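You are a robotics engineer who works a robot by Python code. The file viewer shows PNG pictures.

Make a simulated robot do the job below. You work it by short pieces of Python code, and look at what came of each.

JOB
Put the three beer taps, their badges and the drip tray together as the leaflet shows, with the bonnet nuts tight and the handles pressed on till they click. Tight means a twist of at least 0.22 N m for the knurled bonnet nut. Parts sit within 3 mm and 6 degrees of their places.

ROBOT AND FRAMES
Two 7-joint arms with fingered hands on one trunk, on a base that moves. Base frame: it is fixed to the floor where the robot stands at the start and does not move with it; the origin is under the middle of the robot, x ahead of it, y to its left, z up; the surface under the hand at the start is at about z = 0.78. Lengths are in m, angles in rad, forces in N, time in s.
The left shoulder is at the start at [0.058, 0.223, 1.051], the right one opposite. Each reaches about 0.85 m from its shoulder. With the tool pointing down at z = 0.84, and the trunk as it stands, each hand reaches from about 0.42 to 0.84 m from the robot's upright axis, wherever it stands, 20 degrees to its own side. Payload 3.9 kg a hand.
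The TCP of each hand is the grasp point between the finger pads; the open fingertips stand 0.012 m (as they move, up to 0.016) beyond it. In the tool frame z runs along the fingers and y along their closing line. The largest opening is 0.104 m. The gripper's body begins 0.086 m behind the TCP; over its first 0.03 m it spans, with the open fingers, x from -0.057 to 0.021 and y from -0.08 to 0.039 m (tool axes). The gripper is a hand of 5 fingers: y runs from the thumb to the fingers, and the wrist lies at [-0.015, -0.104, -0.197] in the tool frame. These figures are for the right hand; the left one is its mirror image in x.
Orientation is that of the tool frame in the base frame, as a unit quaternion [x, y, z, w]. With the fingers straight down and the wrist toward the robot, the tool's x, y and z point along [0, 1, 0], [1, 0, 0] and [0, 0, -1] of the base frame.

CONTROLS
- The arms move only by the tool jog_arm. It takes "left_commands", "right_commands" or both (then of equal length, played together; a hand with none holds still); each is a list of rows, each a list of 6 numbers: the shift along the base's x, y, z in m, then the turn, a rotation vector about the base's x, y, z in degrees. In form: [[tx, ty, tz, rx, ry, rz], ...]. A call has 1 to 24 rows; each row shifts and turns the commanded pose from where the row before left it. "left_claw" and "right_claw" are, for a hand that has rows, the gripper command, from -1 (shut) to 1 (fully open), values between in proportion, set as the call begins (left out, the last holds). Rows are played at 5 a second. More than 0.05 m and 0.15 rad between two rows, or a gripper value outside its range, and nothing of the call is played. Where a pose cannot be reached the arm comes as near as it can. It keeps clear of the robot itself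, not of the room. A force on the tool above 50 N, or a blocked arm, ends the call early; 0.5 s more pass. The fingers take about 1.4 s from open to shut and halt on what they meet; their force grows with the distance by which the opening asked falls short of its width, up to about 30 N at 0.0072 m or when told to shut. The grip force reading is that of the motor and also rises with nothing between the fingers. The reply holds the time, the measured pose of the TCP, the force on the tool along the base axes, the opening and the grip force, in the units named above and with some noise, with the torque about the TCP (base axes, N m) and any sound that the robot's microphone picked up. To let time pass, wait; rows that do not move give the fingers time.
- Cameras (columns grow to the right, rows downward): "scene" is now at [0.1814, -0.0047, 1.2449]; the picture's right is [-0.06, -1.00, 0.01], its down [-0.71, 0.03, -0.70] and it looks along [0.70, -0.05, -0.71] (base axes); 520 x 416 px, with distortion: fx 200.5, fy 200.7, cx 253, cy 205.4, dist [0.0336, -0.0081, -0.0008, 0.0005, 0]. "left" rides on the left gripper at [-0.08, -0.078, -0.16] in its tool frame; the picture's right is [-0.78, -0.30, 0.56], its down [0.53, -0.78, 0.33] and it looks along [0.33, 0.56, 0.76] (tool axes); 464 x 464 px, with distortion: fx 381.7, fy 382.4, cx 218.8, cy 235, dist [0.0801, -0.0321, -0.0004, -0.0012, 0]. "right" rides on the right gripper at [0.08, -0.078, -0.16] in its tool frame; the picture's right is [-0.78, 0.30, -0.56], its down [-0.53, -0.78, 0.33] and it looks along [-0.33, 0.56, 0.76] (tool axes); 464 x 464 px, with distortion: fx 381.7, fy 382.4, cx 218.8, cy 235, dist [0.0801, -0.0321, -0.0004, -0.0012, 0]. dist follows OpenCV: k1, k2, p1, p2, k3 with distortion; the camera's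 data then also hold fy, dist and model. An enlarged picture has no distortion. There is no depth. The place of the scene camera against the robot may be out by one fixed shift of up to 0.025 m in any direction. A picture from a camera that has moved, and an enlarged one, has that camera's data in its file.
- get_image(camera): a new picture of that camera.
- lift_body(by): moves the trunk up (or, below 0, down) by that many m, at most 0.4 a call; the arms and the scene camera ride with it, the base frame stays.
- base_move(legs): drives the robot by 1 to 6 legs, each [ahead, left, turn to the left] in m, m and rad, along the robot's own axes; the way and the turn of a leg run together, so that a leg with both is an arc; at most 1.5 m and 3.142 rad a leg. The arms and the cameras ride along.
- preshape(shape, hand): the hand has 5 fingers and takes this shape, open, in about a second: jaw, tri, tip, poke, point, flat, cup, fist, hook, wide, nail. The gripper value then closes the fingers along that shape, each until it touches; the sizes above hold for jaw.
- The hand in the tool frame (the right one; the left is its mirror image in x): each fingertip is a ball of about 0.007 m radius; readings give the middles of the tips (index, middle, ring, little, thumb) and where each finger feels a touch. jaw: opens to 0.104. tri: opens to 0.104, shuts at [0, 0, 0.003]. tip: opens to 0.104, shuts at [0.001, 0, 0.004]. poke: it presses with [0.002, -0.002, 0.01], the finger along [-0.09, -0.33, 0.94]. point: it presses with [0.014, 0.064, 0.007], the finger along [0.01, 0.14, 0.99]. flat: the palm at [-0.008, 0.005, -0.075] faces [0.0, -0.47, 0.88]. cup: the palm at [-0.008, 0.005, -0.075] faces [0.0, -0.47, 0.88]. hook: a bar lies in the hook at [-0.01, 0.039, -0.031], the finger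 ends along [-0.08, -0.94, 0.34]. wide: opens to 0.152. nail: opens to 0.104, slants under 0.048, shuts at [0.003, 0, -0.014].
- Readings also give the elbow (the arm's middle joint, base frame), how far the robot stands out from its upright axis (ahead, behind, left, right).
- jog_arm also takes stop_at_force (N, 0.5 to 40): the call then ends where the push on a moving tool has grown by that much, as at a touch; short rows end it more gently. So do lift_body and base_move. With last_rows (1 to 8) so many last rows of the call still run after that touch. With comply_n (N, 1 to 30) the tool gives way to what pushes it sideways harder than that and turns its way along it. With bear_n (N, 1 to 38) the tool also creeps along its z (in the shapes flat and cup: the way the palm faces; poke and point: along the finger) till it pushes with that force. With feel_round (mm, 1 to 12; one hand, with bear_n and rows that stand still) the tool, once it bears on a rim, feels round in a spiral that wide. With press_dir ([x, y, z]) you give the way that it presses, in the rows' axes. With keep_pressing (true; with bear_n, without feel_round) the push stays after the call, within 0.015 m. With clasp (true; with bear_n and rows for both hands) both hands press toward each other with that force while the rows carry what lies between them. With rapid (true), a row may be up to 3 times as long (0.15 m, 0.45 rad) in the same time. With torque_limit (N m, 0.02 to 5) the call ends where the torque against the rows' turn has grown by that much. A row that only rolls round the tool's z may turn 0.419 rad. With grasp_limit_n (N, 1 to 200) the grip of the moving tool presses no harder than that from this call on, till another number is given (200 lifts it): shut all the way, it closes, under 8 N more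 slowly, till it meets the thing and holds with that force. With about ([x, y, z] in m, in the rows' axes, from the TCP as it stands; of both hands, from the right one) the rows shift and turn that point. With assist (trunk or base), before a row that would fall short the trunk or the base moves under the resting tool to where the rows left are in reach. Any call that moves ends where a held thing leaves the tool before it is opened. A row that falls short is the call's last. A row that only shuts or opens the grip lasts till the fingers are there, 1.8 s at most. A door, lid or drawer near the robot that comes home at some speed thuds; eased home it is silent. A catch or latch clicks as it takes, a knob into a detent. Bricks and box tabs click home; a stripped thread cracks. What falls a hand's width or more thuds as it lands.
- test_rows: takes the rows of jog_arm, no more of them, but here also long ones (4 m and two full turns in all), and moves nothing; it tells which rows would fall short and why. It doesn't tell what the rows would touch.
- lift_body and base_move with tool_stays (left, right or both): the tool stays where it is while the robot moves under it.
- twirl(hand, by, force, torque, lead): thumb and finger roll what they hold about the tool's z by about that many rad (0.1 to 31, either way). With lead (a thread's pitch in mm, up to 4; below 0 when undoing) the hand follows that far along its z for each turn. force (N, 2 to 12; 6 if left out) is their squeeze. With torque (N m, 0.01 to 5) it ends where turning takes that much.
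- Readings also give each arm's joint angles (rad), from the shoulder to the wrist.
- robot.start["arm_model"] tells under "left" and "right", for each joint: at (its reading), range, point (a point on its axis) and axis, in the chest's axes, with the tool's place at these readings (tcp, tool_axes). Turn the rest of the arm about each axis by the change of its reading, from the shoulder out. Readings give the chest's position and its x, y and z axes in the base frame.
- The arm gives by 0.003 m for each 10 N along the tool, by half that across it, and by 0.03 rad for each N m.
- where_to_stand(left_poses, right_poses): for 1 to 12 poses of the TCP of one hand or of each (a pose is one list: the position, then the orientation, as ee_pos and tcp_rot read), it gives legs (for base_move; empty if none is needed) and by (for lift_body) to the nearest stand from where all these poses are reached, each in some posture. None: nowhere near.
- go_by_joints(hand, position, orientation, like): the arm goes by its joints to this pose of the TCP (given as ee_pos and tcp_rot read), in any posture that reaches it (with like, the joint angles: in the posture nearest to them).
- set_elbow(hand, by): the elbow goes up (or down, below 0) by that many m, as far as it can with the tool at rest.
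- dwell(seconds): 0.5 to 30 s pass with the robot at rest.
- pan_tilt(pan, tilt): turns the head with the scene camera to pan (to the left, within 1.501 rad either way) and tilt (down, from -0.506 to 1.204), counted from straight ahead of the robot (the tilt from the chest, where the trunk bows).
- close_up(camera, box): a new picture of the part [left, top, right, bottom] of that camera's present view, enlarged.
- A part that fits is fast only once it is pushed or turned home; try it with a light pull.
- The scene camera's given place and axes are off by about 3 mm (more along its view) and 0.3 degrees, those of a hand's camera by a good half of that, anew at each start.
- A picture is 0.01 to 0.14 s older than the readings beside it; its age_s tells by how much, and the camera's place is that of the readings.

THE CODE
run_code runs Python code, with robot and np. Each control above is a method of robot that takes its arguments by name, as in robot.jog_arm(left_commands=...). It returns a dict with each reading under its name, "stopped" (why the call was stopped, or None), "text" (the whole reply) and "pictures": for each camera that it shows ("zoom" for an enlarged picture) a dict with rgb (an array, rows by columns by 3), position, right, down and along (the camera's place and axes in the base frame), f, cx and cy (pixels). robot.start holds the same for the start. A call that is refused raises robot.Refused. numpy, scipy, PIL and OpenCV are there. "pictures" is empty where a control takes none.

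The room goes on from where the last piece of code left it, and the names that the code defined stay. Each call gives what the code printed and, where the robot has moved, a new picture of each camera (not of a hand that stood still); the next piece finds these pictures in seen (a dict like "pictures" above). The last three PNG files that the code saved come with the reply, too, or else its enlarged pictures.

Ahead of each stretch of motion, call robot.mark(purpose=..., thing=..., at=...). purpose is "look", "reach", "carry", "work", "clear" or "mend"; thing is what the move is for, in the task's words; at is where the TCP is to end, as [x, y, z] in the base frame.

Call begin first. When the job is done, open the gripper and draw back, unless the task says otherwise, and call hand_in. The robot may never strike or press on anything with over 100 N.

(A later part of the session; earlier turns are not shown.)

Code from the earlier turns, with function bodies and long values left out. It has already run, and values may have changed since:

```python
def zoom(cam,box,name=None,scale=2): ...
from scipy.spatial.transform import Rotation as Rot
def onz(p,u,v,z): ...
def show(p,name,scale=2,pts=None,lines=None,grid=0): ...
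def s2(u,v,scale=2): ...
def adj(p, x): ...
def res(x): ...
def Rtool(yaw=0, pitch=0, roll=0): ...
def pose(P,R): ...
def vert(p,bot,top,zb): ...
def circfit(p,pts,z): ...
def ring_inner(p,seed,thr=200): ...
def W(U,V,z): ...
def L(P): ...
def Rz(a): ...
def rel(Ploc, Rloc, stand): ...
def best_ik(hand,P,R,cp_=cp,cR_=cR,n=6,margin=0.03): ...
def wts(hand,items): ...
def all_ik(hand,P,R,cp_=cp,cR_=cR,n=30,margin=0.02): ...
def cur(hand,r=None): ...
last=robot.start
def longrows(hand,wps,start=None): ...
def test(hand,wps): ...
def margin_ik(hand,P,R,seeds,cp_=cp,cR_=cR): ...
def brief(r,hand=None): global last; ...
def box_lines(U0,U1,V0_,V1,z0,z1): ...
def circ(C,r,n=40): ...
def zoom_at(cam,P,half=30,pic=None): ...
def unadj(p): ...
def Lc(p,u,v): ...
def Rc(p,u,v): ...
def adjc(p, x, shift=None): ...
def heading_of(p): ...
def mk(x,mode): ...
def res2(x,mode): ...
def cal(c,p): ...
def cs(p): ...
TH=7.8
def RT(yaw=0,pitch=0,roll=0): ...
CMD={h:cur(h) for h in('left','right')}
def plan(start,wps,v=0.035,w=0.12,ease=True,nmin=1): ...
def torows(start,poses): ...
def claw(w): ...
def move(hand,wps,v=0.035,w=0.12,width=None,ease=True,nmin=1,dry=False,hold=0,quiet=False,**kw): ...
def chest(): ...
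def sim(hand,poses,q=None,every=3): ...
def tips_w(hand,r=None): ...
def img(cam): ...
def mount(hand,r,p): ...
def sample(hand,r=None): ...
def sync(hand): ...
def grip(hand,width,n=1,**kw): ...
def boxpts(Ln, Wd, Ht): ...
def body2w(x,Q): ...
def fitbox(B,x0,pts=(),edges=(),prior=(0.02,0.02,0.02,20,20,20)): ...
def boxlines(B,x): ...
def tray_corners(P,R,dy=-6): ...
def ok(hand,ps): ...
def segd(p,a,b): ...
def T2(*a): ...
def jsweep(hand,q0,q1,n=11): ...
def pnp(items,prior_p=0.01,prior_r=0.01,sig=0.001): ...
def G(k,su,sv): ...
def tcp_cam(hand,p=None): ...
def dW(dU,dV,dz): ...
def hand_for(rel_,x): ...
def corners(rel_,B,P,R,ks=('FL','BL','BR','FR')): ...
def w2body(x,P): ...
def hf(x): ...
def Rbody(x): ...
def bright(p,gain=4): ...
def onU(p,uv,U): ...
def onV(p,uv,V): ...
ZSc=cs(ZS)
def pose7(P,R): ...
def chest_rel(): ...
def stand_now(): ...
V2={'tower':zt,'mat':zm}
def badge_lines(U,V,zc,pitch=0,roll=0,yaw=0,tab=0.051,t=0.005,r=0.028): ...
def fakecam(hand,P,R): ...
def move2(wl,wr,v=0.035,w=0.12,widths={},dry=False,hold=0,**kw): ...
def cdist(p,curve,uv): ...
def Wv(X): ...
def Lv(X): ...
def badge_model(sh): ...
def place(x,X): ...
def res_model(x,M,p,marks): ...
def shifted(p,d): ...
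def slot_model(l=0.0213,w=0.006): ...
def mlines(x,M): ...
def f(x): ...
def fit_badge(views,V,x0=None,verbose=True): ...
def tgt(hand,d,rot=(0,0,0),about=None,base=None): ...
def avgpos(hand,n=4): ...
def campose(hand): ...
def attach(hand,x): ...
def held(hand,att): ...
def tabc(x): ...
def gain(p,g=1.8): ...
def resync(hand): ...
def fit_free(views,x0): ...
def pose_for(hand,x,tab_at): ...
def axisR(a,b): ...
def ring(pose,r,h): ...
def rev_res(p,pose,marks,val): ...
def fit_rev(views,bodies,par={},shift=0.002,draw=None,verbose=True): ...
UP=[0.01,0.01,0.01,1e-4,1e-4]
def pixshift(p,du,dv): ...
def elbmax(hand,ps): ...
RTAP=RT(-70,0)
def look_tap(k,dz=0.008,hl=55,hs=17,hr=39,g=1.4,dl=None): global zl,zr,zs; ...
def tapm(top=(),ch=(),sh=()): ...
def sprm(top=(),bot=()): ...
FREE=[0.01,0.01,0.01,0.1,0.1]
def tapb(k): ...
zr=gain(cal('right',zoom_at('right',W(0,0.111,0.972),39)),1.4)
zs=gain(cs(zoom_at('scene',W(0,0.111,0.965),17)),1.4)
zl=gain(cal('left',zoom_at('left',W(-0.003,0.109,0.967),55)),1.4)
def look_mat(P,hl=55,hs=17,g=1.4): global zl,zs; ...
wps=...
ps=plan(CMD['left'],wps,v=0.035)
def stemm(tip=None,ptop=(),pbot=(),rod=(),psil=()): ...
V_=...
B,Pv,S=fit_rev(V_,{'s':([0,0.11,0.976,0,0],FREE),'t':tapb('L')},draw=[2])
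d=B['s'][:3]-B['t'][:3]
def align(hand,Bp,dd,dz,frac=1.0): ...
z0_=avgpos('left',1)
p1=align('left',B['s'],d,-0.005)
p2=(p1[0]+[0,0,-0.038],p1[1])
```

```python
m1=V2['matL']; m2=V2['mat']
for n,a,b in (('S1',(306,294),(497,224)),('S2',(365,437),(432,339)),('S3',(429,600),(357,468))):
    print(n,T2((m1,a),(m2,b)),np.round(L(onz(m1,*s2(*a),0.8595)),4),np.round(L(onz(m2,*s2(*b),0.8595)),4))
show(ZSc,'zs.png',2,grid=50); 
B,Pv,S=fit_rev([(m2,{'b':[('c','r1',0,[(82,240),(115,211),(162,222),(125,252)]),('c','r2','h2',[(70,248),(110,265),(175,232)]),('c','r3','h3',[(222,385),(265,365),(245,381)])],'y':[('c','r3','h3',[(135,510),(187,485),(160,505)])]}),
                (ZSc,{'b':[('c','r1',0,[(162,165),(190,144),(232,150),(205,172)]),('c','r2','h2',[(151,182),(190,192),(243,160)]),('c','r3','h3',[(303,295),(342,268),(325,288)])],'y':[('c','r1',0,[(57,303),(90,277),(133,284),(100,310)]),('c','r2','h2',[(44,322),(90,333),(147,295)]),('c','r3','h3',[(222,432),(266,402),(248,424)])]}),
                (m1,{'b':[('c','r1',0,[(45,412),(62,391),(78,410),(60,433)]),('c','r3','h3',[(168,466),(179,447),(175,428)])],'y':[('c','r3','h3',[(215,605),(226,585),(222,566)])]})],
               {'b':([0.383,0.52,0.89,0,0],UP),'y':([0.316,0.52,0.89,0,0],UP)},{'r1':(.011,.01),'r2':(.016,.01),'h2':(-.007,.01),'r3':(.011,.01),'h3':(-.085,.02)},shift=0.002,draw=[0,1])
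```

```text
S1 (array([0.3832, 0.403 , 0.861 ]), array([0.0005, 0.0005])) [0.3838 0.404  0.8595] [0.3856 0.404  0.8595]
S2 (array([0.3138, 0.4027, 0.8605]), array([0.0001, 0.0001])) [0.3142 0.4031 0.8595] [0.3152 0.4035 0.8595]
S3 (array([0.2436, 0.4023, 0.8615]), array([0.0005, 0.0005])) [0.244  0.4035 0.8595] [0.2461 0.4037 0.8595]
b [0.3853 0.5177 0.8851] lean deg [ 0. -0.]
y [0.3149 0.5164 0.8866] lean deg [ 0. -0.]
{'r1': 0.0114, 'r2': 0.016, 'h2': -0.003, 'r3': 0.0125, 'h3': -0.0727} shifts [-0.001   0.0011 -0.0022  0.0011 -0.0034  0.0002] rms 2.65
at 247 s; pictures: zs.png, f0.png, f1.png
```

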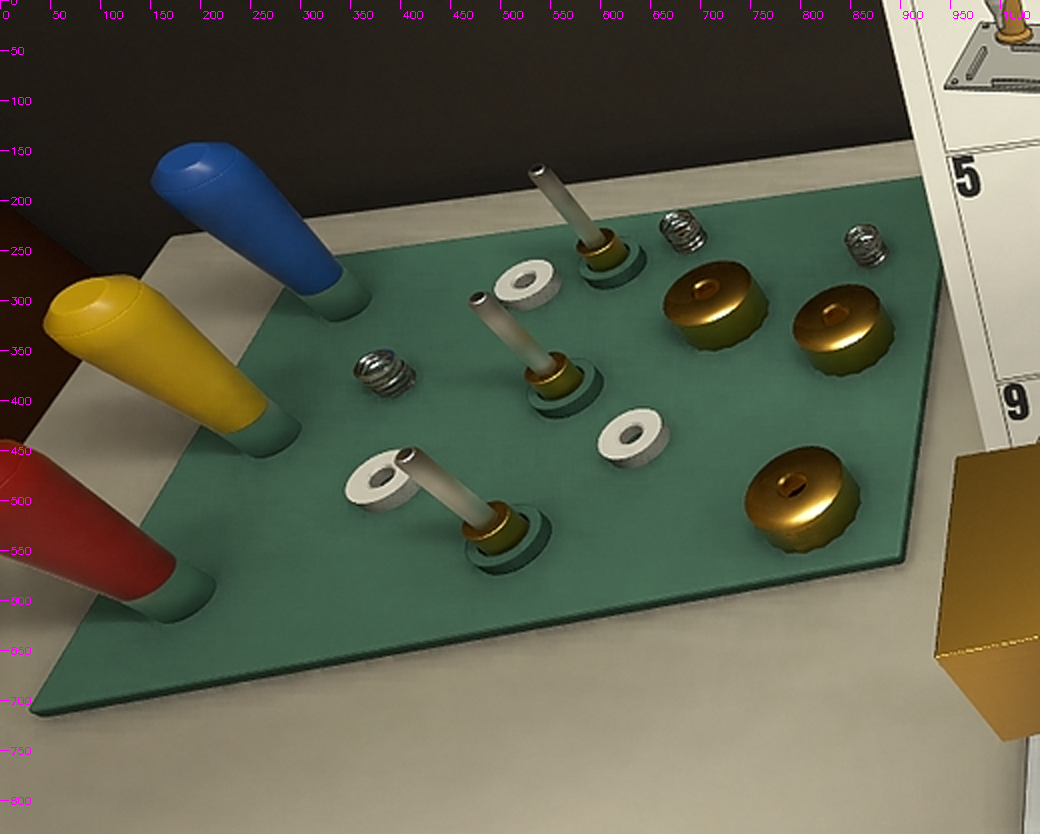

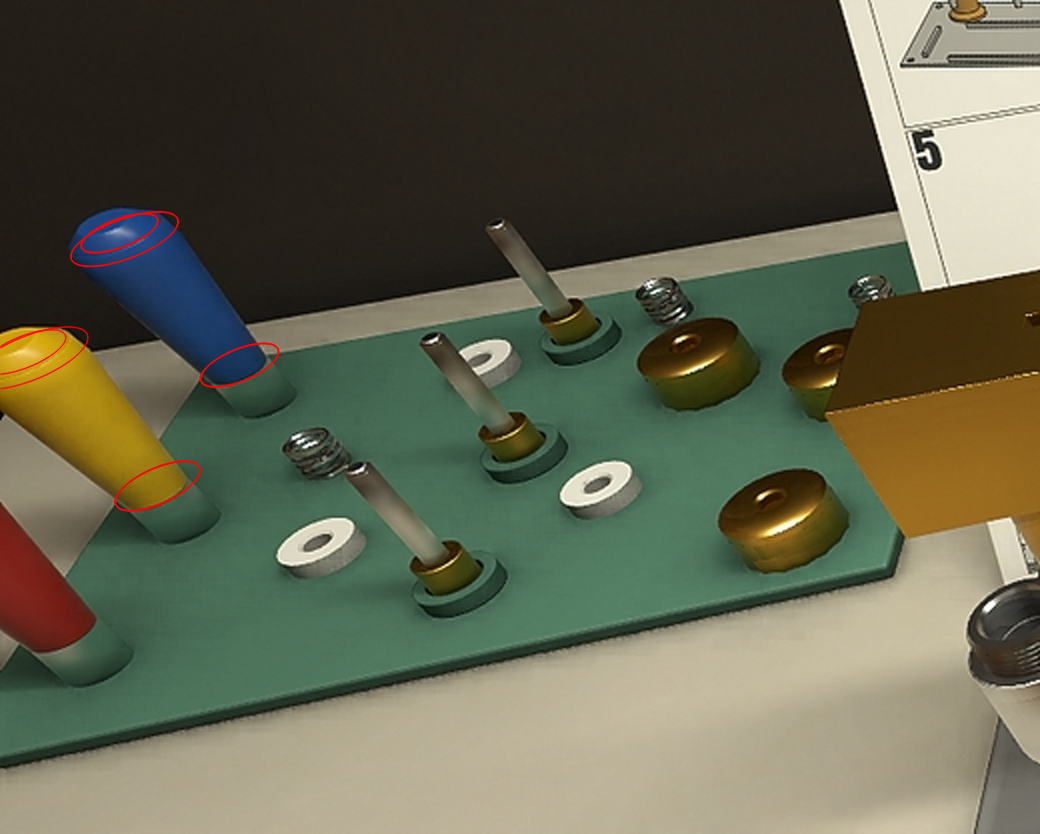

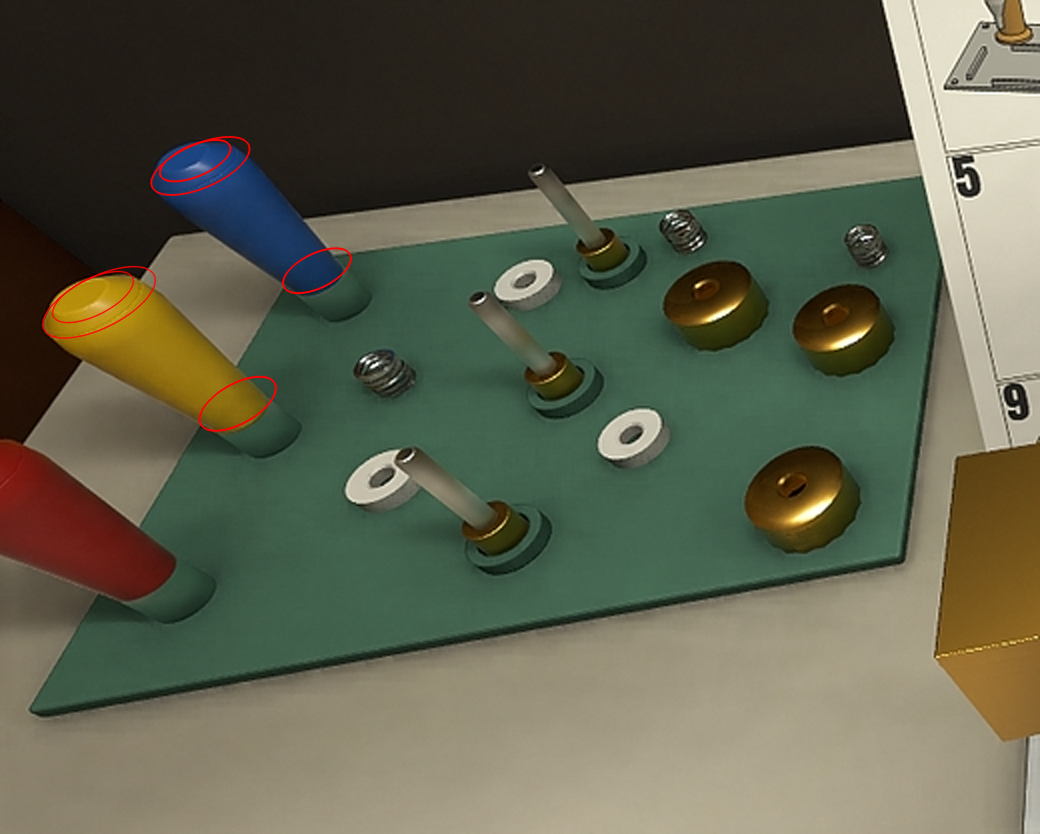

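```python
robot.mark(purpose='clear',thing='stem',at=W(0.0,0.112,1.04).tolist())
r=brief(robot.preshape(shape='nail',hand='left'),'left'); print(r['left_fingertips']); resync('left')
zr=gain(cal('right',zoom_at('right',W(0,0.111,0.985),48)),1.4); show(zr,'zr.png',2,grid=50)
RC=RT(-12,0,7); C2=np.array([0.3779,0.4382,0.789])
def tcp_for(Ploc,R,off): return W(*Ploc)-R@np.array(off)
Ph=tcp_for(C2+[0,0,0.115],RC,(-0.003,0,-0.0067)); print(L(Ph),Rz(-TH)@RC[:,2])
wps=[(W(0.003,0.113,1.035),RTAP),(W(0.045,0.148,1.05),RT(-64,0)),(W(0.14,0.23,1.045),RT(-50,0)),(W(0.27,0.34,0.985),RT(-30,0,3)),(W(0.365,0.425,0.925),RT(-14,0,6)),(Ph,RC)]
ps=plan(CMD['left'],wps,v=0.04); print(len(ps),elbmax('left',ps),ok('left',ps))
ps2=ps+plan(ps[-1],[(Ph-[0,0,0.118],RC)],v=0.02); print(ok('left',ps2)); q=sim('left',ps2,every=6)
```

```text
t=248.0 stop=None
 left UVz=[-0.      0.1093  1.0062] zaxis=[-0.003 -0.049 -0.999] yaw=-70.2 F=[-0.5 -0.3  0.1] T=[-0.02  0.02 -0.01] w=0.0944 gf=0.0 q=[ 1.67  0.79 -1.65  2.43  1.27 -0.89  0.55]
[[0.0002, 0.0527, 0.0043], [0.0089, -0.0041, -0.0476], [0.0251, -0.008, -0.0573], [0.0371, -0.007, -0.0649], [-0.0004, -0.0578, 0.0018]]
[0.3787 0.4419 0.8977] [ 0.0253  0.1192 -0.9925]
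elbow V max 0.576 (worst posture 0.576)
16 0.5760312222338214 True
True
0 0.0001 [ 1.74  0.78 -1.62  2.42  1.38 -0.93  0.52] tcp [0.001 0.111 1.027] elb [-0.021  0.521  1.233] wr [-0.02   0.218  1.223]
6 0.0 [ 1.75  1.03 -1.63  2.01  1.54 -0.97  0.21] tcp [0.167 0.253 1.039] elb [-0.082  0.576  1.226] wr [0.104 0.337 1.237]
12 0.0 [ 1.58  0.87 -1.71  1.32  1.41 -0.79  0.17] tcp [0.337 0.398 0.949] elb [-0.04   0.543  1.193] wr [0.238 0.43  1.147]
18 0.0001 [ 1.4   0.71 -1.73  0.95  1.42 -0.62  0.12] tcp [0.379 0.442 0.856] elb [-0.01   0.504  1.146] wr [0.274 0.455 1.053]
23 0.0001 [ 1.25  0.6  -1.7   0.73  1.5  -0.5  -0.02] tcp [0.379 0.442 0.78 ] elb [-0.001  0.474  1.101] wr [0.275 0.455 0.977]
at 248 s; pictures: scene, left, zr.png
```

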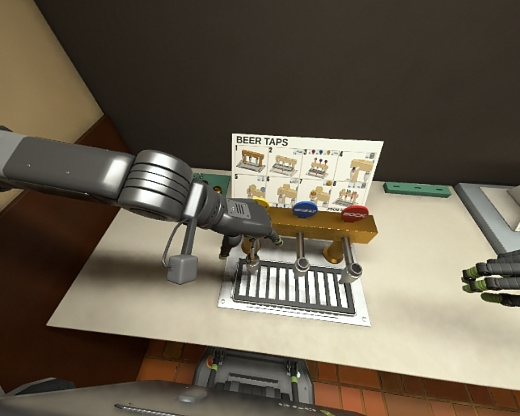

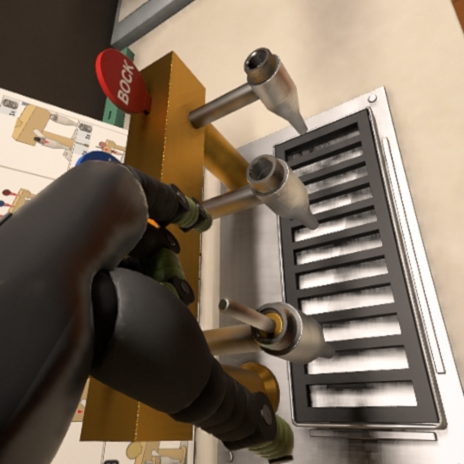

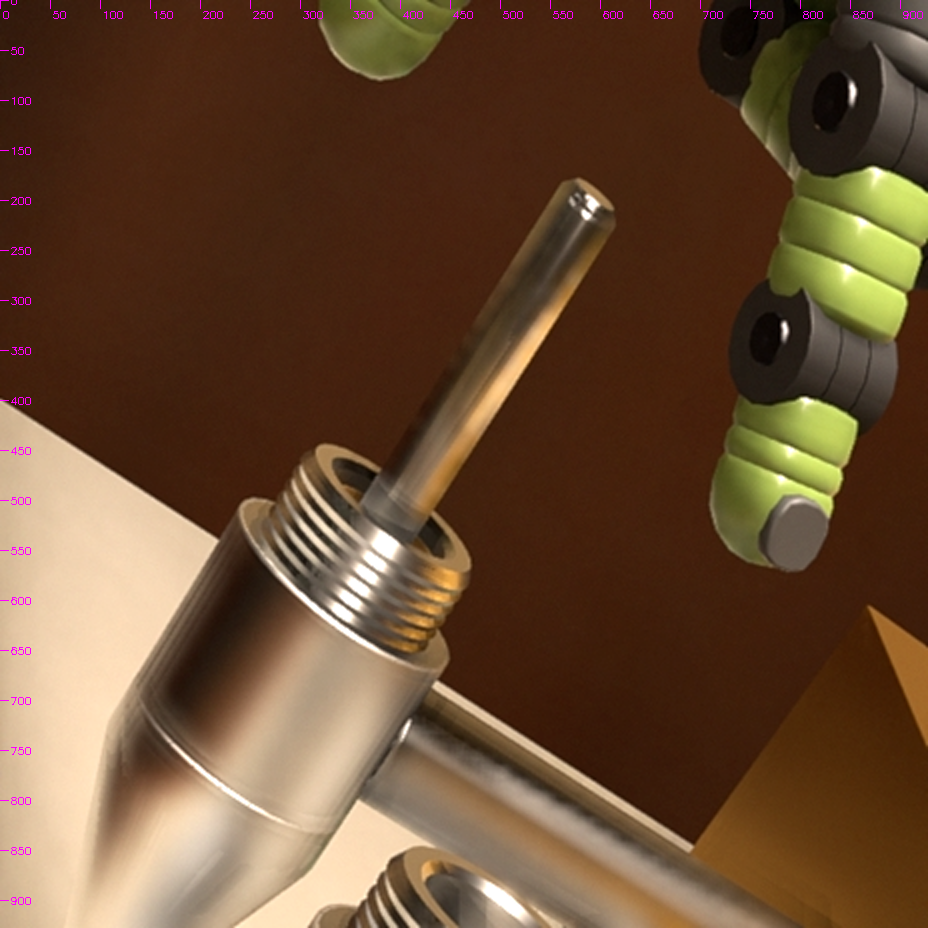

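```python
Ph2=tcp_for(C2+[0,0,0.035],RC,(-0.003,0,-0.0067))
wps=wps[:-1]+[(Ph-[0,0,0.015],RC),(Ph2,RC)]
robot.mark(purpose='reach',thing='collar',at=tcp_for(C2,RC,(-0.003,0,-0.0067)).tolist())
r=move('left',wps,v=0.035,hold=1,width=0.036); print(L(r['left_elbow']),r['left_fingertips'])
look_mat((0.378,0.438,0.81),hl=70,hs=17)
z3=gain(cs(zoom_at('scene',W(0.35,0.46,0.86),32)),1.4); show(z3,'z3.png',2,grid=50)
```

```text
t=253.4 stop=None
 left UVz=[0.3778 0.4425 0.8163] zaxis=[ 0.025  0.12  -0.992] yaw=-11.6 F=[-0.5 -0.4 -0.7] T=[ 0.02  0.01 -0.02] w=0.0366 gf=0.0 q=[ 1.32  0.67 -1.7   0.88  1.4  -0.56  0.11]
  | left joints allow a turn about the tool's z of: [0.0, 0.0]
  meas-cmd [-0.0009  0.0005 -0.0014] 0.39
[-0.0049  0.4978  1.1279] [[-0.003, 0.0251, -0.0138], [0.0088, -0.0037, -0.0468], [0.0248, -0.0065, -0.0561], [0.0363, -0.0087, -0.0617], [-0.0014, -0.0253, -0.0143]]
at 253 s; pictures: scene, left, zl.png, zs.png, z3.png
```

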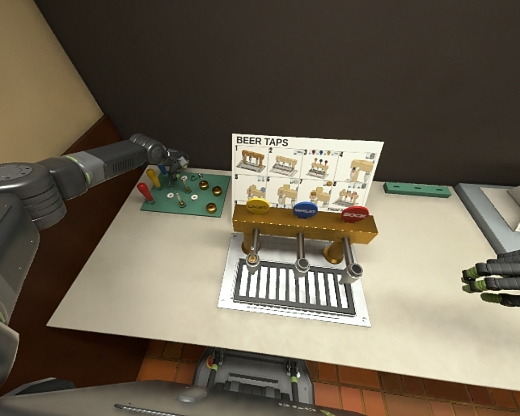

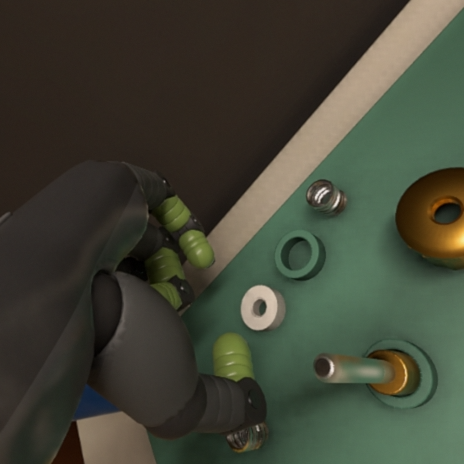

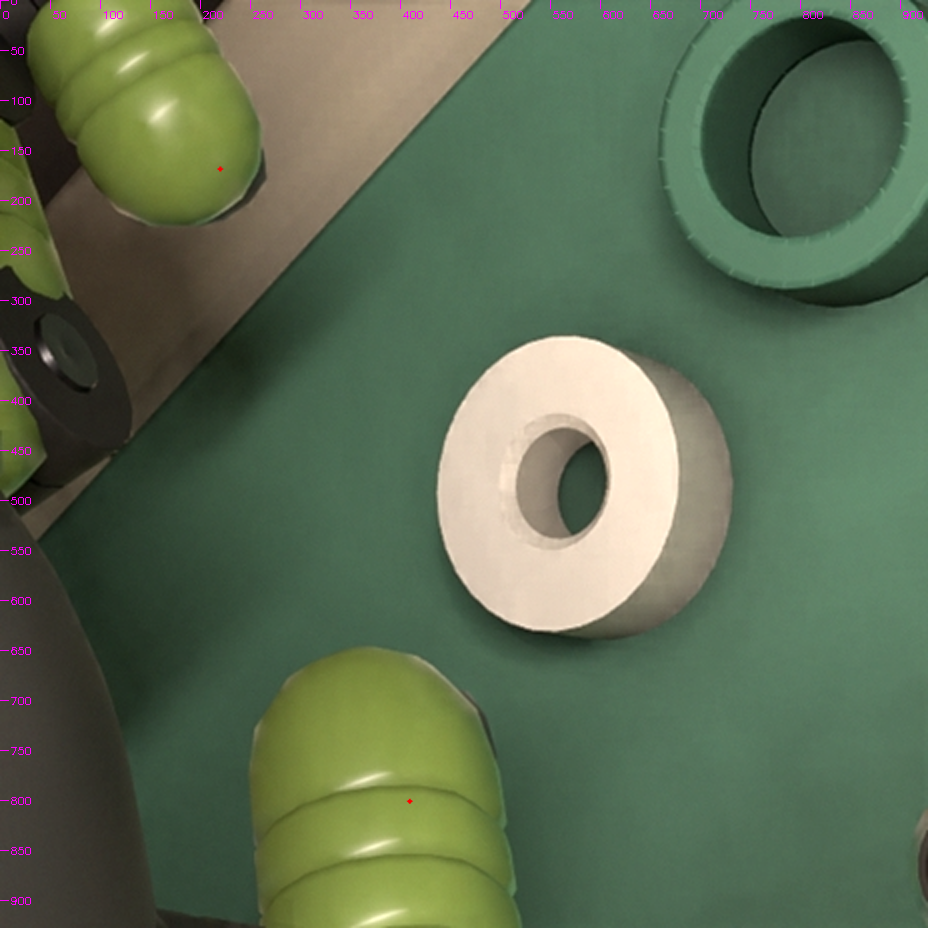

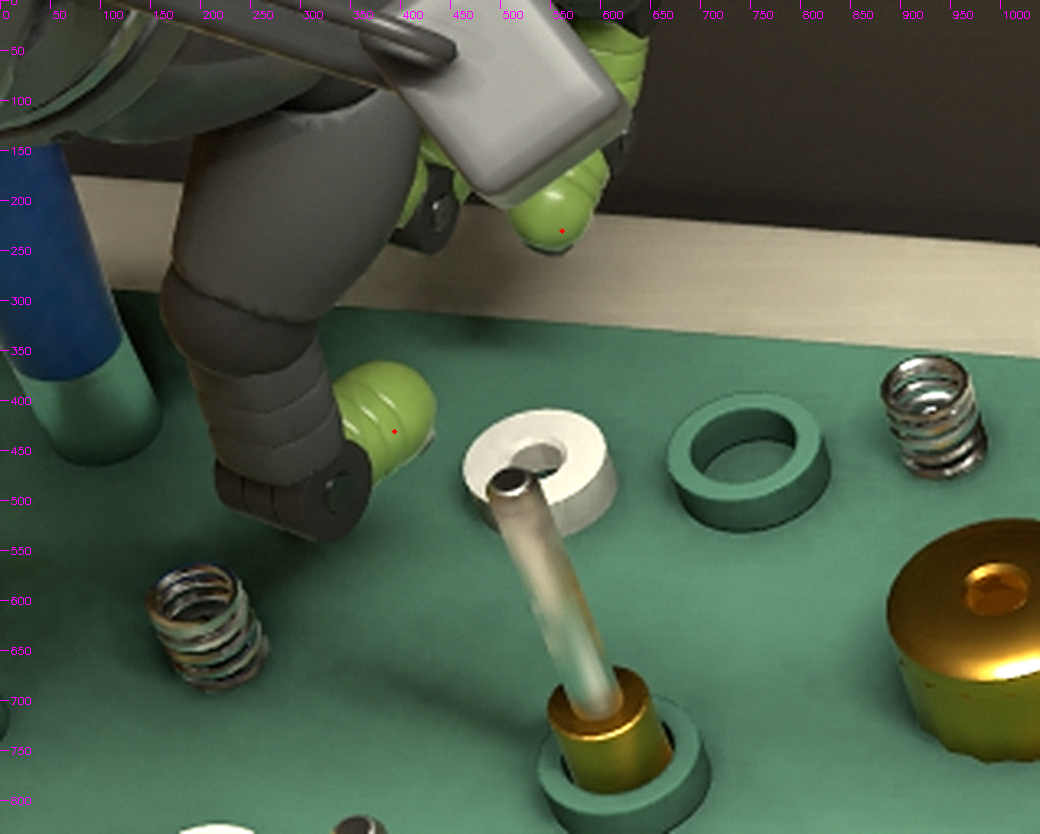

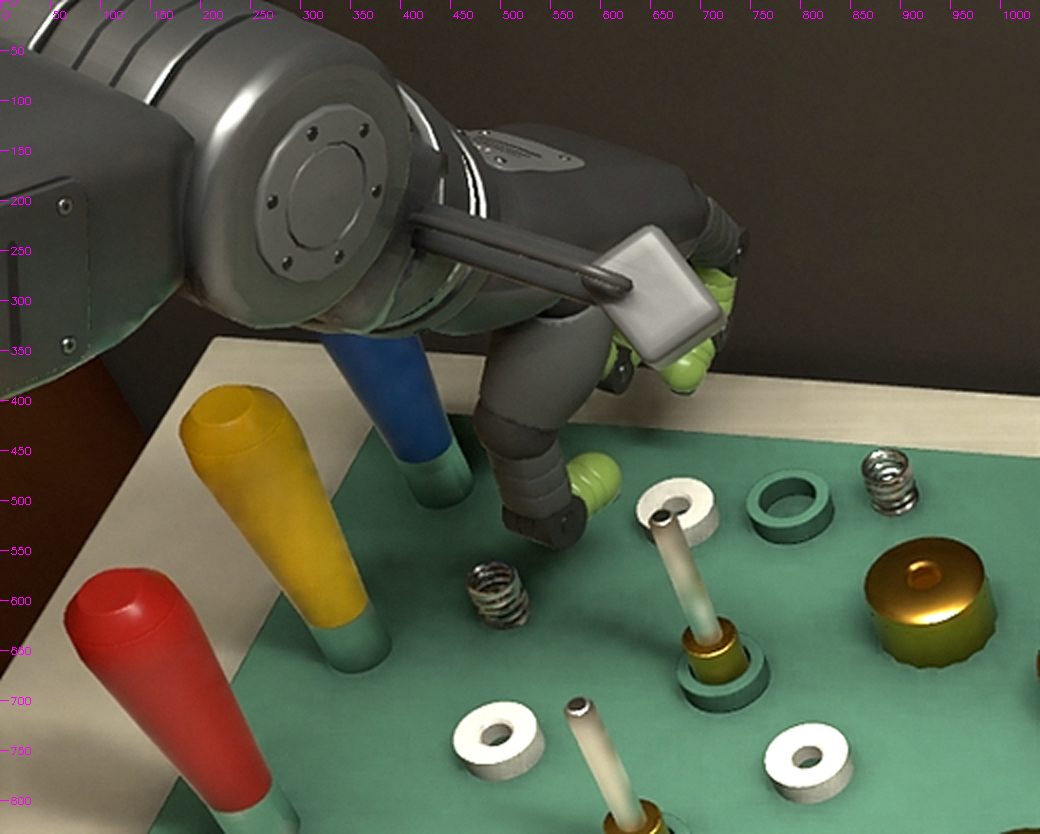

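```python
Pc,Rc_=tcp_cam('left'); print(L(Pc),L(cur('left')[0]),np.degrees(Rot.from_matrix(Rc_@cur('left')[1].T).as_rotvec()))
for a,b in (((170,133),(551,205)),((368,765),(388,408))):
    P,e=T2((pixshift(zl,6,-8),a),(pixshift(zs,-3,-5),b)); print(P,e,cur('left')[1].T@(W(*P)-cur('left')[0]))
B,Pv,S=fit_rev([(pixshift(zl,6,-8),{'c':[('c','rc',0,[(437,490),(470,390),(565,335),(640,365),(679,470),(640,585),(550,632),(470,590)]),('c','rc','hc',[(733,485),(705,395),(700,590),(610,638)])]}),
                (pixshift(zs,-3,-5),{'c':[('c','rc',0,[(463,468),(490,427),(548,409),(595,425),(607,450),(570,497)]),('c','rc','hc',[(618,480),(600,515),(560,535)])]})],
               {'c':([0.3785,0.4376,0.797,0,0],UP)},{'rc':(.012,.01),'hc':(-.008,.01)},shift=0.0003)
print(last['text'][:900])
```

```text
[0.3794 0.4428 0.819 ] [0.3778 0.4425 0.8163] [-0.1771  0.0654  0.0354]
[0.4145 0.4404 0.8216] [0.0003 0.0003] [ 0.006   0.0365 -0.0046]
[0.3559 0.4462 0.8307] [0.0002 0.0002] [ 0.0011 -0.0222 -0.0144]
c [0.3799 0.4387 0.7974] lean deg [0. 0.]
{'rc': 0.0119, 'hc': -0.0078} shifts [ 0.0008 -0.0003  0.0004] rms 1.05
clock: 253.4
left_ee_pos: [0.5604, 0.4093, 0.8163]
left_tcp_rot: [0.729, 0.682, 0.045, -0.042]
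left_ft_force: [-0.4, -0.5, -0.7]
left_torque: [0.02, 0.01, -0.02]
left_gripper_width: 0.0366
left_gripper_force: 0.0
left_shape: nail
left_fingertips: [[-0.003, 0.0251, -0.0138], [0.0088, -0.0037, -0.0468], [0.0248, -0.0065, -0.0561], [0.0363, -0.0087, -0.0617], [-0.0014, -0.0253, -0.0143]]
left_joint angles: [1.321, 0.674, -1.705, 0.881, 1.398, -0.562, 0.11]
left_elbow: [0.1738, 0.4122, 1.1279]
right_ee_pos: [0.2576, -0.3823, 0.9991]
right_tcp_rot: [0.105, 0.972, 0.207, 0.021]
right_ft_force: [-0.3, -0.1, 0.4]
right_torque: [0.0, 0.01, -0.05]
right_gripper_width: 0.0261
right_gripper_force: 0.1
right_shape: tri
right_fingertips: [[0.0097, 0.0199, 0.0044], [-0.0082, 0.02, 0.0035], [-0.0251, -0.0077, -0.0564], [-0.0368, -0.0085, -0.0617], [0.0007, -0.0213, 0.0028]]
right_joint angles: [1.84, 1.
at 253 s; pictures: none, as the robot has not moved
```

```python
pin=L(Pc+Rc_@np.array([-0.0022,0,-0.0067])); e=np.array([0.3798,0.4387])-pin[:2]; print(pin,e)
r=move('left',[tgt('left',(e[0],e[1],-0.022)),tgt('left',(e[0],e[1],-0.042))],v=0.004,stop_at_force=3)
print(L(tcp_cam('left')[0]))
look_mat((0.378,0.438,0.797),hl=70,hs=17)
```

```text
[0.3788 0.4399 0.8254] [ 0.001  -0.0012]
t=256.5 stop=stopped in row 13 (left hand): the force on the tool changed by as much as was asked; the commanded pose now lies on the row's line, as far along as the tool got
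 left UVz=[0.3807 0.4403 0.7813] zaxis=[ 0.026  0.119 -0.993] yaw=-11.6 F=[ 0.3 -0.5  2.5] T=[ 0.   -0.04 -0.01] w=0.0357 gf=0.0 q=[ 1.24  0.61 -1.66  0.76  1.44 -0.51  0.02]
  | left_touch: [[-0.0053, 0.0207, -0.0069], -, -, -, -]
  | left joints allow a turn about the tool's z of: [0.0, 0.0]
  | stopped in row 13 (left hand): the force on the tool changed by as much as was asked; the commanded pose now lies on the row's line, as far along as the tool got
  meas-cmd [0. 0. 0.] 0.0
[0.3797 0.4409 0.7823]
at 257 s; pictures: scene, left, zl.png, zs.png
```

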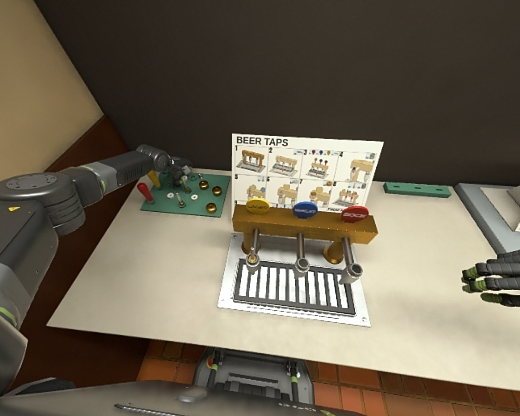

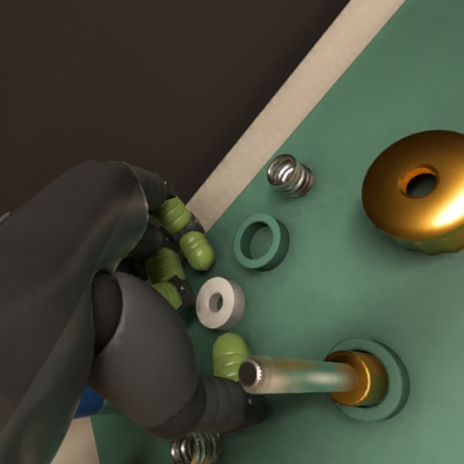

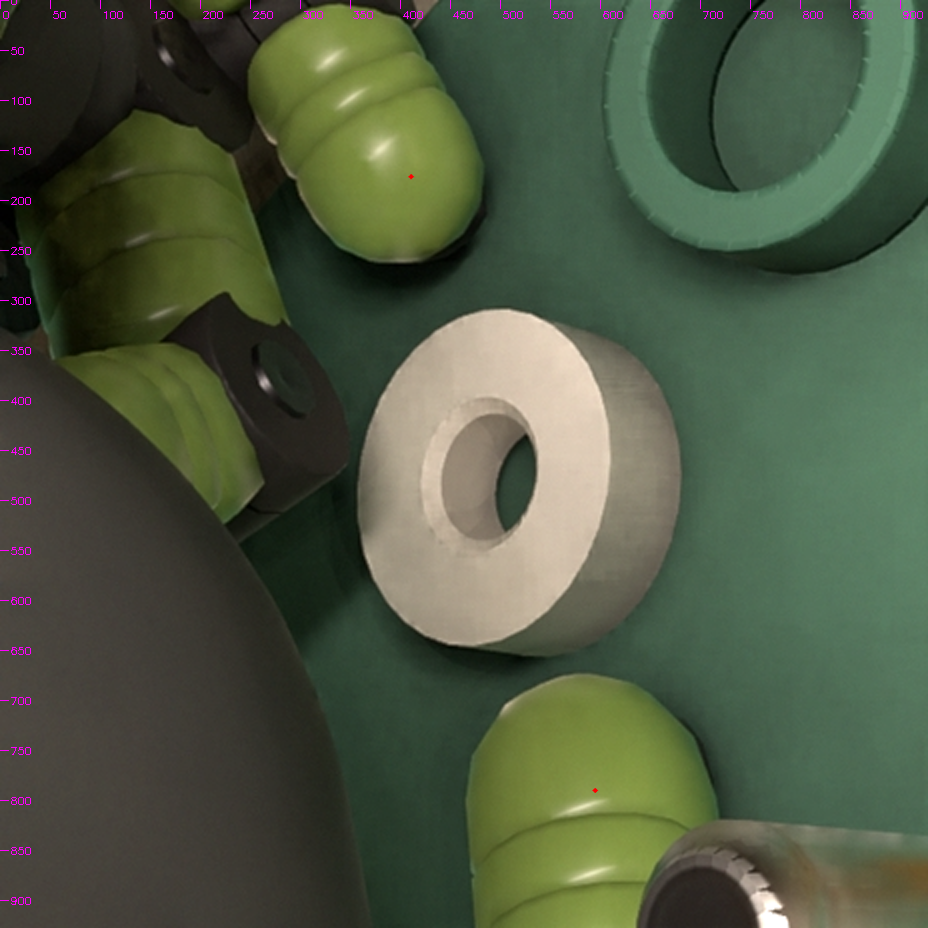

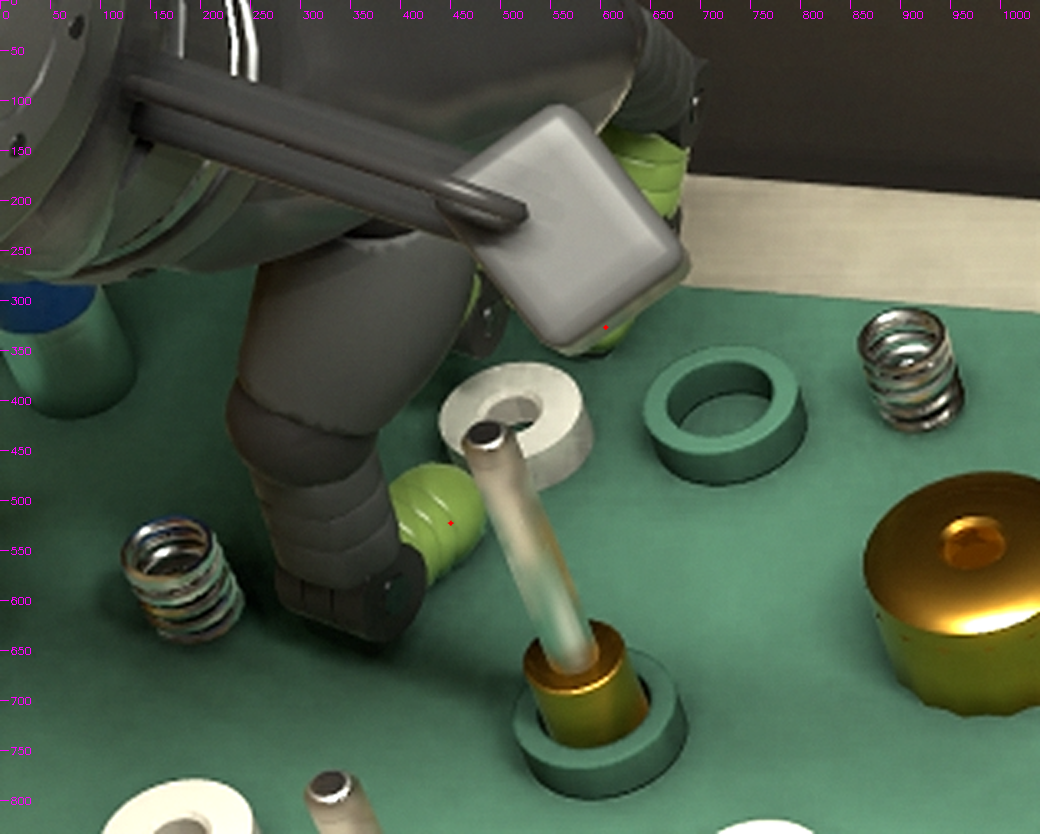

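```python
r=grip('left',0.0,n=6,grasp_limit_n=5,bear_n=3,press_dir=[0,0,-1]); print(r['left_fingertips']); resync('left')
if r['left_gripper_force']>3 and r['left_gripper_width']>0.015:
    robot.mark(purpose='carry',thing='collar',at=W(0,0.11,0.995).tolist())
    r=move('left',[tgt('left',(0,0,0.035))],v=0.008); print(r['left_fingertips'])
zl=gain(cal('left',zoom('left',[165,245,285,365])),1.4); show(zl,'zl.png',2,grid=50)
zs=gain(cs(zoom_at('scene',cur('left')[0]+[0,0,0.008],17)),1.4); show(zs,'zs.png',2,grid=50)
```

```text
t=258.7 stop=None
 left UVz=[0.3801 0.4418 0.7817] zaxis=[ 0.025  0.12  -0.992] yaw=-11.6 F=[-0.8 -0.4  1.7] T=[-0.01 -0.06 -0.02] w=0.0189 gf=5.0 q=[ 1.24  0.61 -1.66  0.76  1.44 -0.51  0.02]
  | left_mean force: [-0.46, 0.11, 2.75]
  | left_touch: [[-0.0035, 0.0108, -0.0107], -, -, -, [-0.0026, -0.0117, -0.0134]]
  | right_mean force: [-0.06, -0.02, -0.14]
  | left joints allow a turn about the tool's z of: [0.0, 0.0]
[[-0.0041, 0.0156, -0.0142], [0.0087, -0.0034, -0.0561], [0.0249, -0.0059, -0.0624], [0.0358, -0.0065, -0.0684], [-0.003, -0.0179, -0.0154]]
t=260.3 stop=None
 left UVz=[0.3801 0.4407 0.8169] zaxis=[ 0.022  0.121 -0.992] yaw=-11.6 F=[ 0.2 -0.1  0.5] T=[-0.03  0.03 -0.02] w=0.0187 gf=3.1 q=[ 1.3   0.67 -1.67  0.87  1.38 -0.57  0.1 ]
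  | left_touch: [[-0.0021, 0.0109, -0.0126], -, -, -, [-0.0011, -0.0131, -0.0137]]
  | left joints allow a turn about the tool's z of: [0.0, 0.0]
  meas-cmd [ 0.0007 -0.001  -0.0006] 0.14
[[-0.0041, 0.0156, -0.0142], [0.0094, -0.0039, -0.0539], [0.0253, -0.0047, -0.0618], [0.0372, -0.0071, -0.0673], [-0.0022, -0.0189, -0.0157]]
at 260 s; pictures: scene, left, zl.png, zs.png
```

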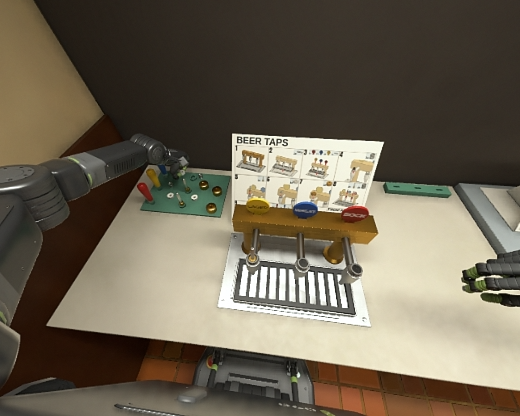

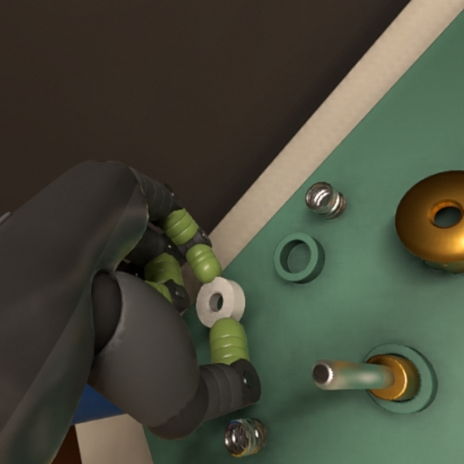

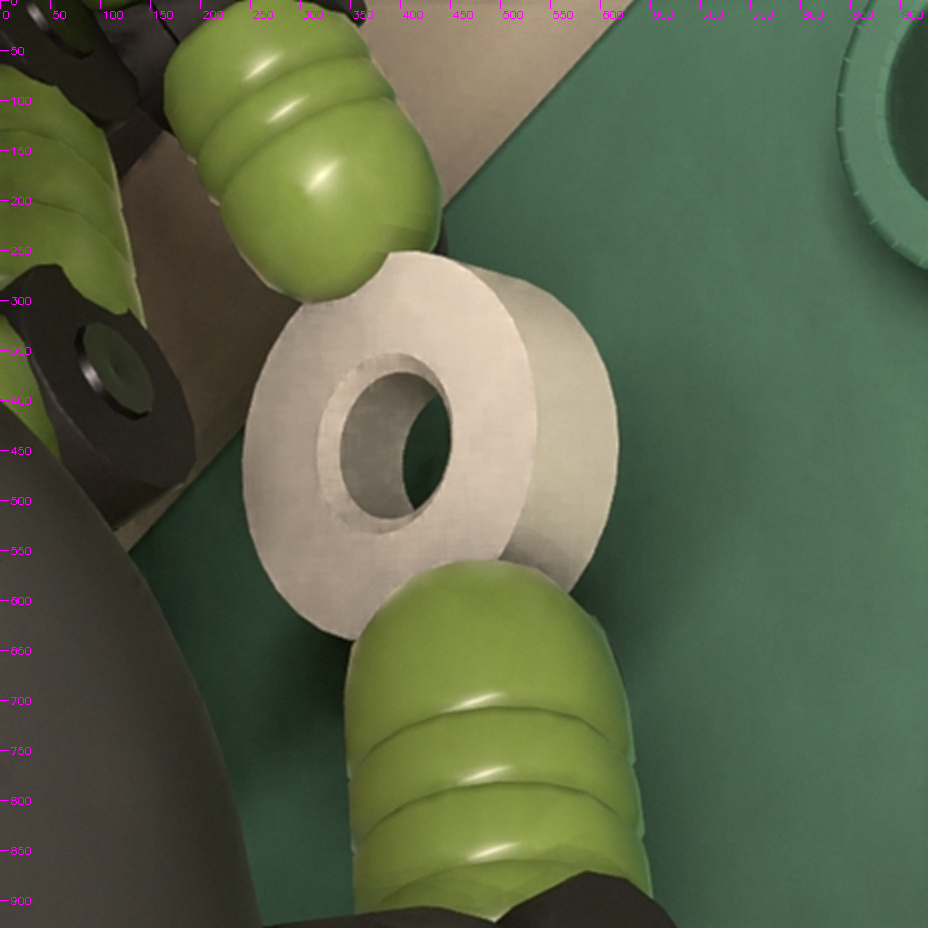

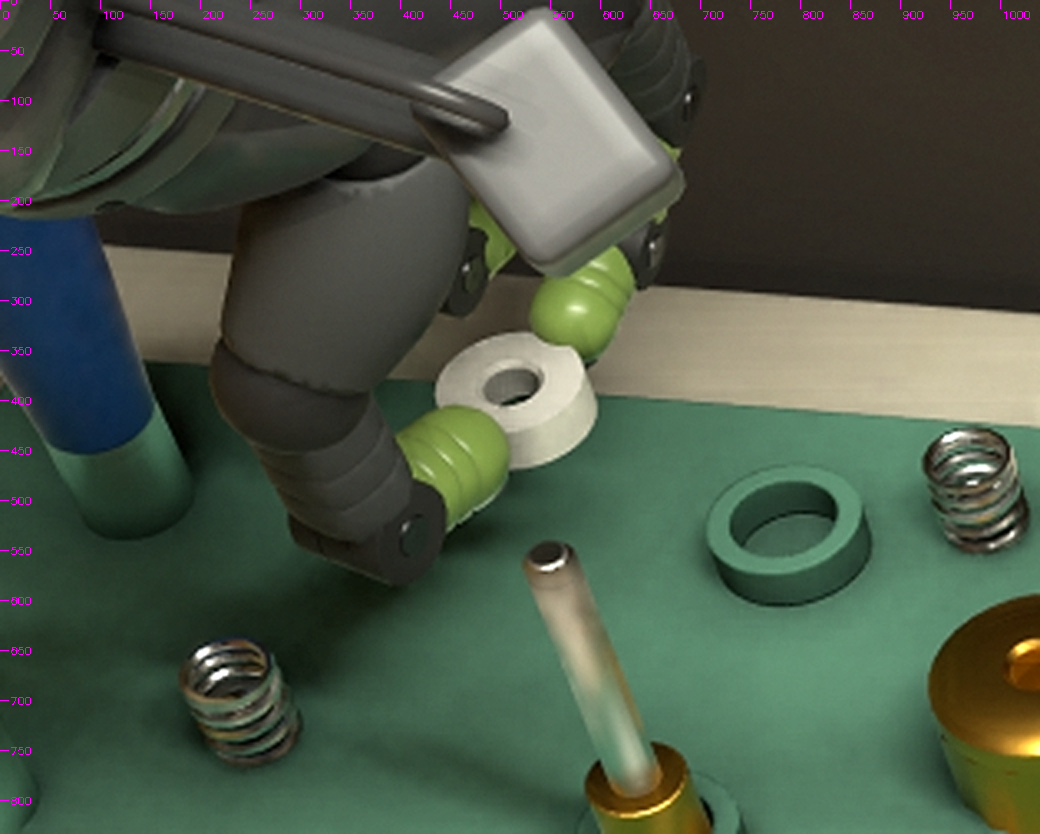

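```python
zs0=gain(cs(zoom_at('scene',W(0,0.111,0.99),17)),1.3); show(zs0,'zs0.png',2,grid=50)
zr0=gain(cal('right',zoom_at('right',W(0,0.111,0.99),44)),1.3); show(zr0,'zr0.png',2,grid=50)
```

```text
at 260 s; pictures: zs0.png, zr0.png
```

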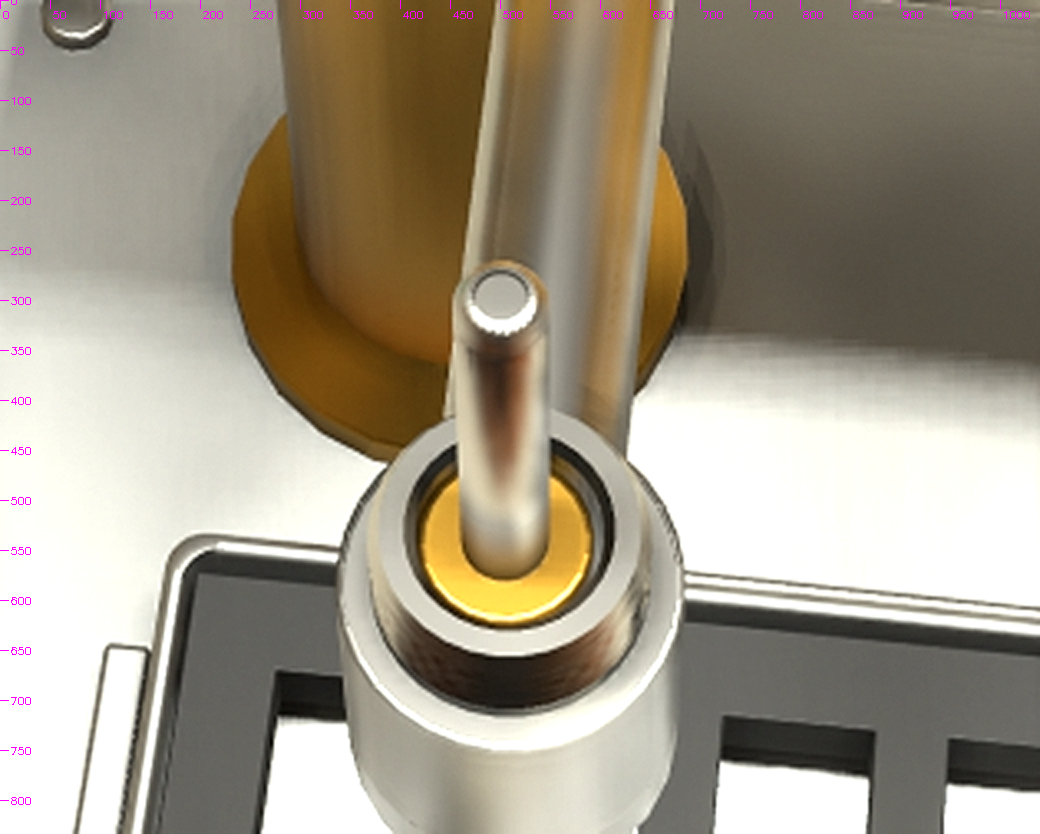

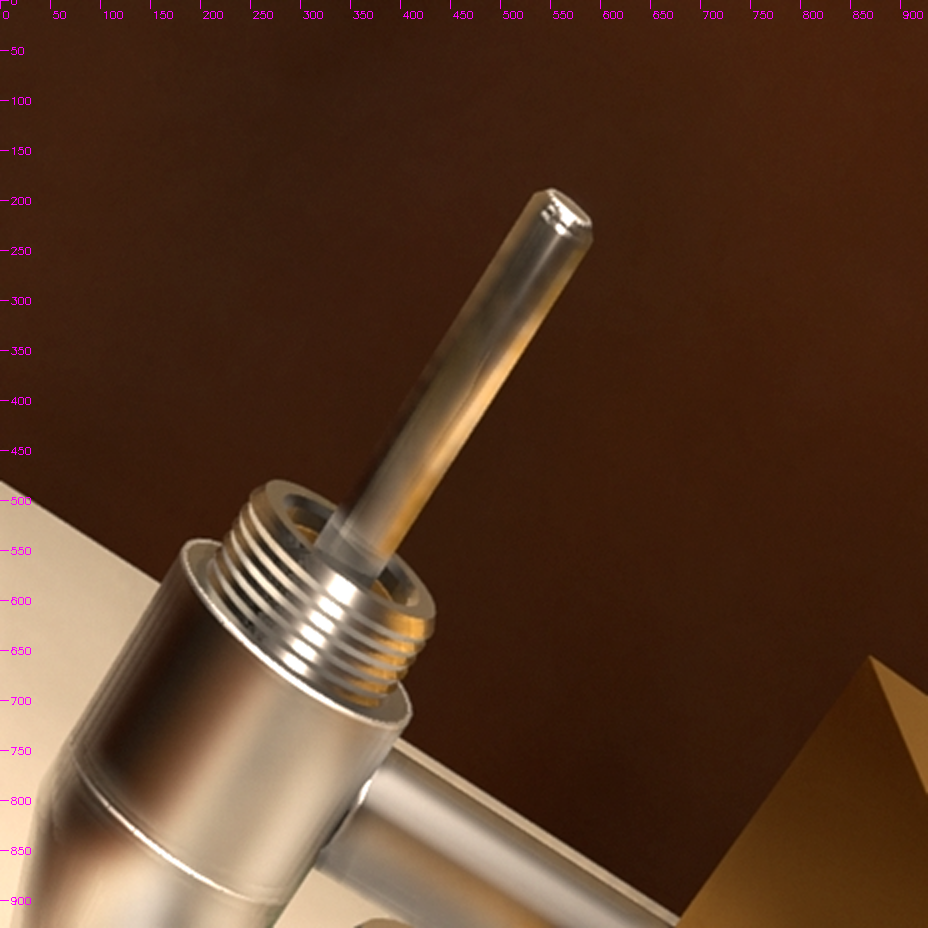

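```python
B,Pv,S=fit_rev([(zs0,{'s':stemm((500,293),[(424,545),(508,622),(592,545)],(),[(455,350),(461,500),(548,350),(550,480)]),'t':tapm([(377,530),(508,656),(641,530),(580,425)],[(405,530),(508,630),(614,530)],[(338,580),(510,752),(684,580)])}),
               (zr0,{'s':stemm((570,208),(),(),[(520,212),(370,455),(588,250),(420,515)]),'t':tapm([(275,479),(400,565),(436,612)],[(288,495),(410,605)],[(182,552),(200,539),(412,712),(390,725),(290,680)])})],
               {'s':([0,0.111,0.945,0,0],FREE),'t':tapb('L')})
rodtop=B['s'][:3]+axisR(*B['s'][3:])[:,2]*0.07; print('rod top - mouth',(rodtop-B['t'][:3])*1000)
RC2=RT(-80,0,7); off=(-0.003,-0.001,-0.0067)
TL=np.array([-0.0022,0.1098,0.968])
Pg=tcp_for(TL+(rodtop-B['t'][:3])+[0,0,0.006],RC2,off); pg=L(Pg); print(pg)
p0=L(CMD['left'][0])
wps=[(W(p0[0],p0[1],0.88),RC),(W(0.36,0.415,0.93),RT(-15,0,7)),(W(0.26,0.32,1.0),RT(-36,0,7)),(W(0.14,0.225,1.042),RT(-56,0,7)),(W(0.045,0.145,1.046),RT(-73,0,7)),(W(pg[0]+0.002,pg[1]+0.002,pg[2]+0.014),RC2),(Pg,RC2)]
ps=plan(CMD['left'],wps,v=0.03); print(len(ps))
def colm(top=(),ch=(),bot=(),hole=()):
    m=[]
    if top: m.append(('c',0.012,0.008,list(top)))
    if ch: m.append(('c',0.0055,0.008,list(ch)))
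    if bot: m.append(('c',0.012,0,list(bot)))
    if hole: m.append(('c',0.0045,0.007,list(hole)))
    return m
if elbmax('left',ps)<0.605 and ok('left',ps):
    r=move('left',wps,v=0.03,hold=1); print(L(r['left_elbow']),r['left_fingertips'])
    look_tap('L',dz=0.045,hl=65,hs=17,hr=39,dl=0.05)
```

```text
s [0.0018 0.1126 0.9421] lean deg [-0.1  0.3]
t [0.0011 0.1124 0.965 ] lean deg [0. 0.]
{} shifts [0.0014 0.0028 0.0006] rms 1.4
rod top - mouth [ 0.5411  0.5537 47.1418]
[0.0023 0.11   1.0149]
23
elbow V max 0.573 (worst posture 0.573)
t=266.0 stop=None
 left UVz=[0.002  0.1098 1.0127] zaxis=[ 0.119  0.022 -0.993] yaw=-80.2 F=[-0.2 -0.1  0. ] T=[ 0.02 -0.    0.  ] w=0.0186 gf=2.8 q=[ 1.67  0.75 -1.61  2.43  1.3  -0.96  0.35]
  | left_touch: [[-0.0028, 0.0118, -0.0131], -, -, -, [-0.0011, -0.013, -0.0143]]
  | left joints allow a turn about the tool's z of: [3.665, -0.175]
  meas-cmd [-0.0002 -0.0003 -0.0022] 0.17
[-0.0116  0.5173  1.2197] [[-0.0041, 0.0156, -0.0142], [0.0094, -0.0039, -0.0539], [0.0253, -0.0047, -0.0618], [0.0372, -0.0071, -0.0673], [-0.0022, -0.0189, -0.0157]]
at 266 s; pictures: scene, left, zl.png, zs.png, zr.png
```

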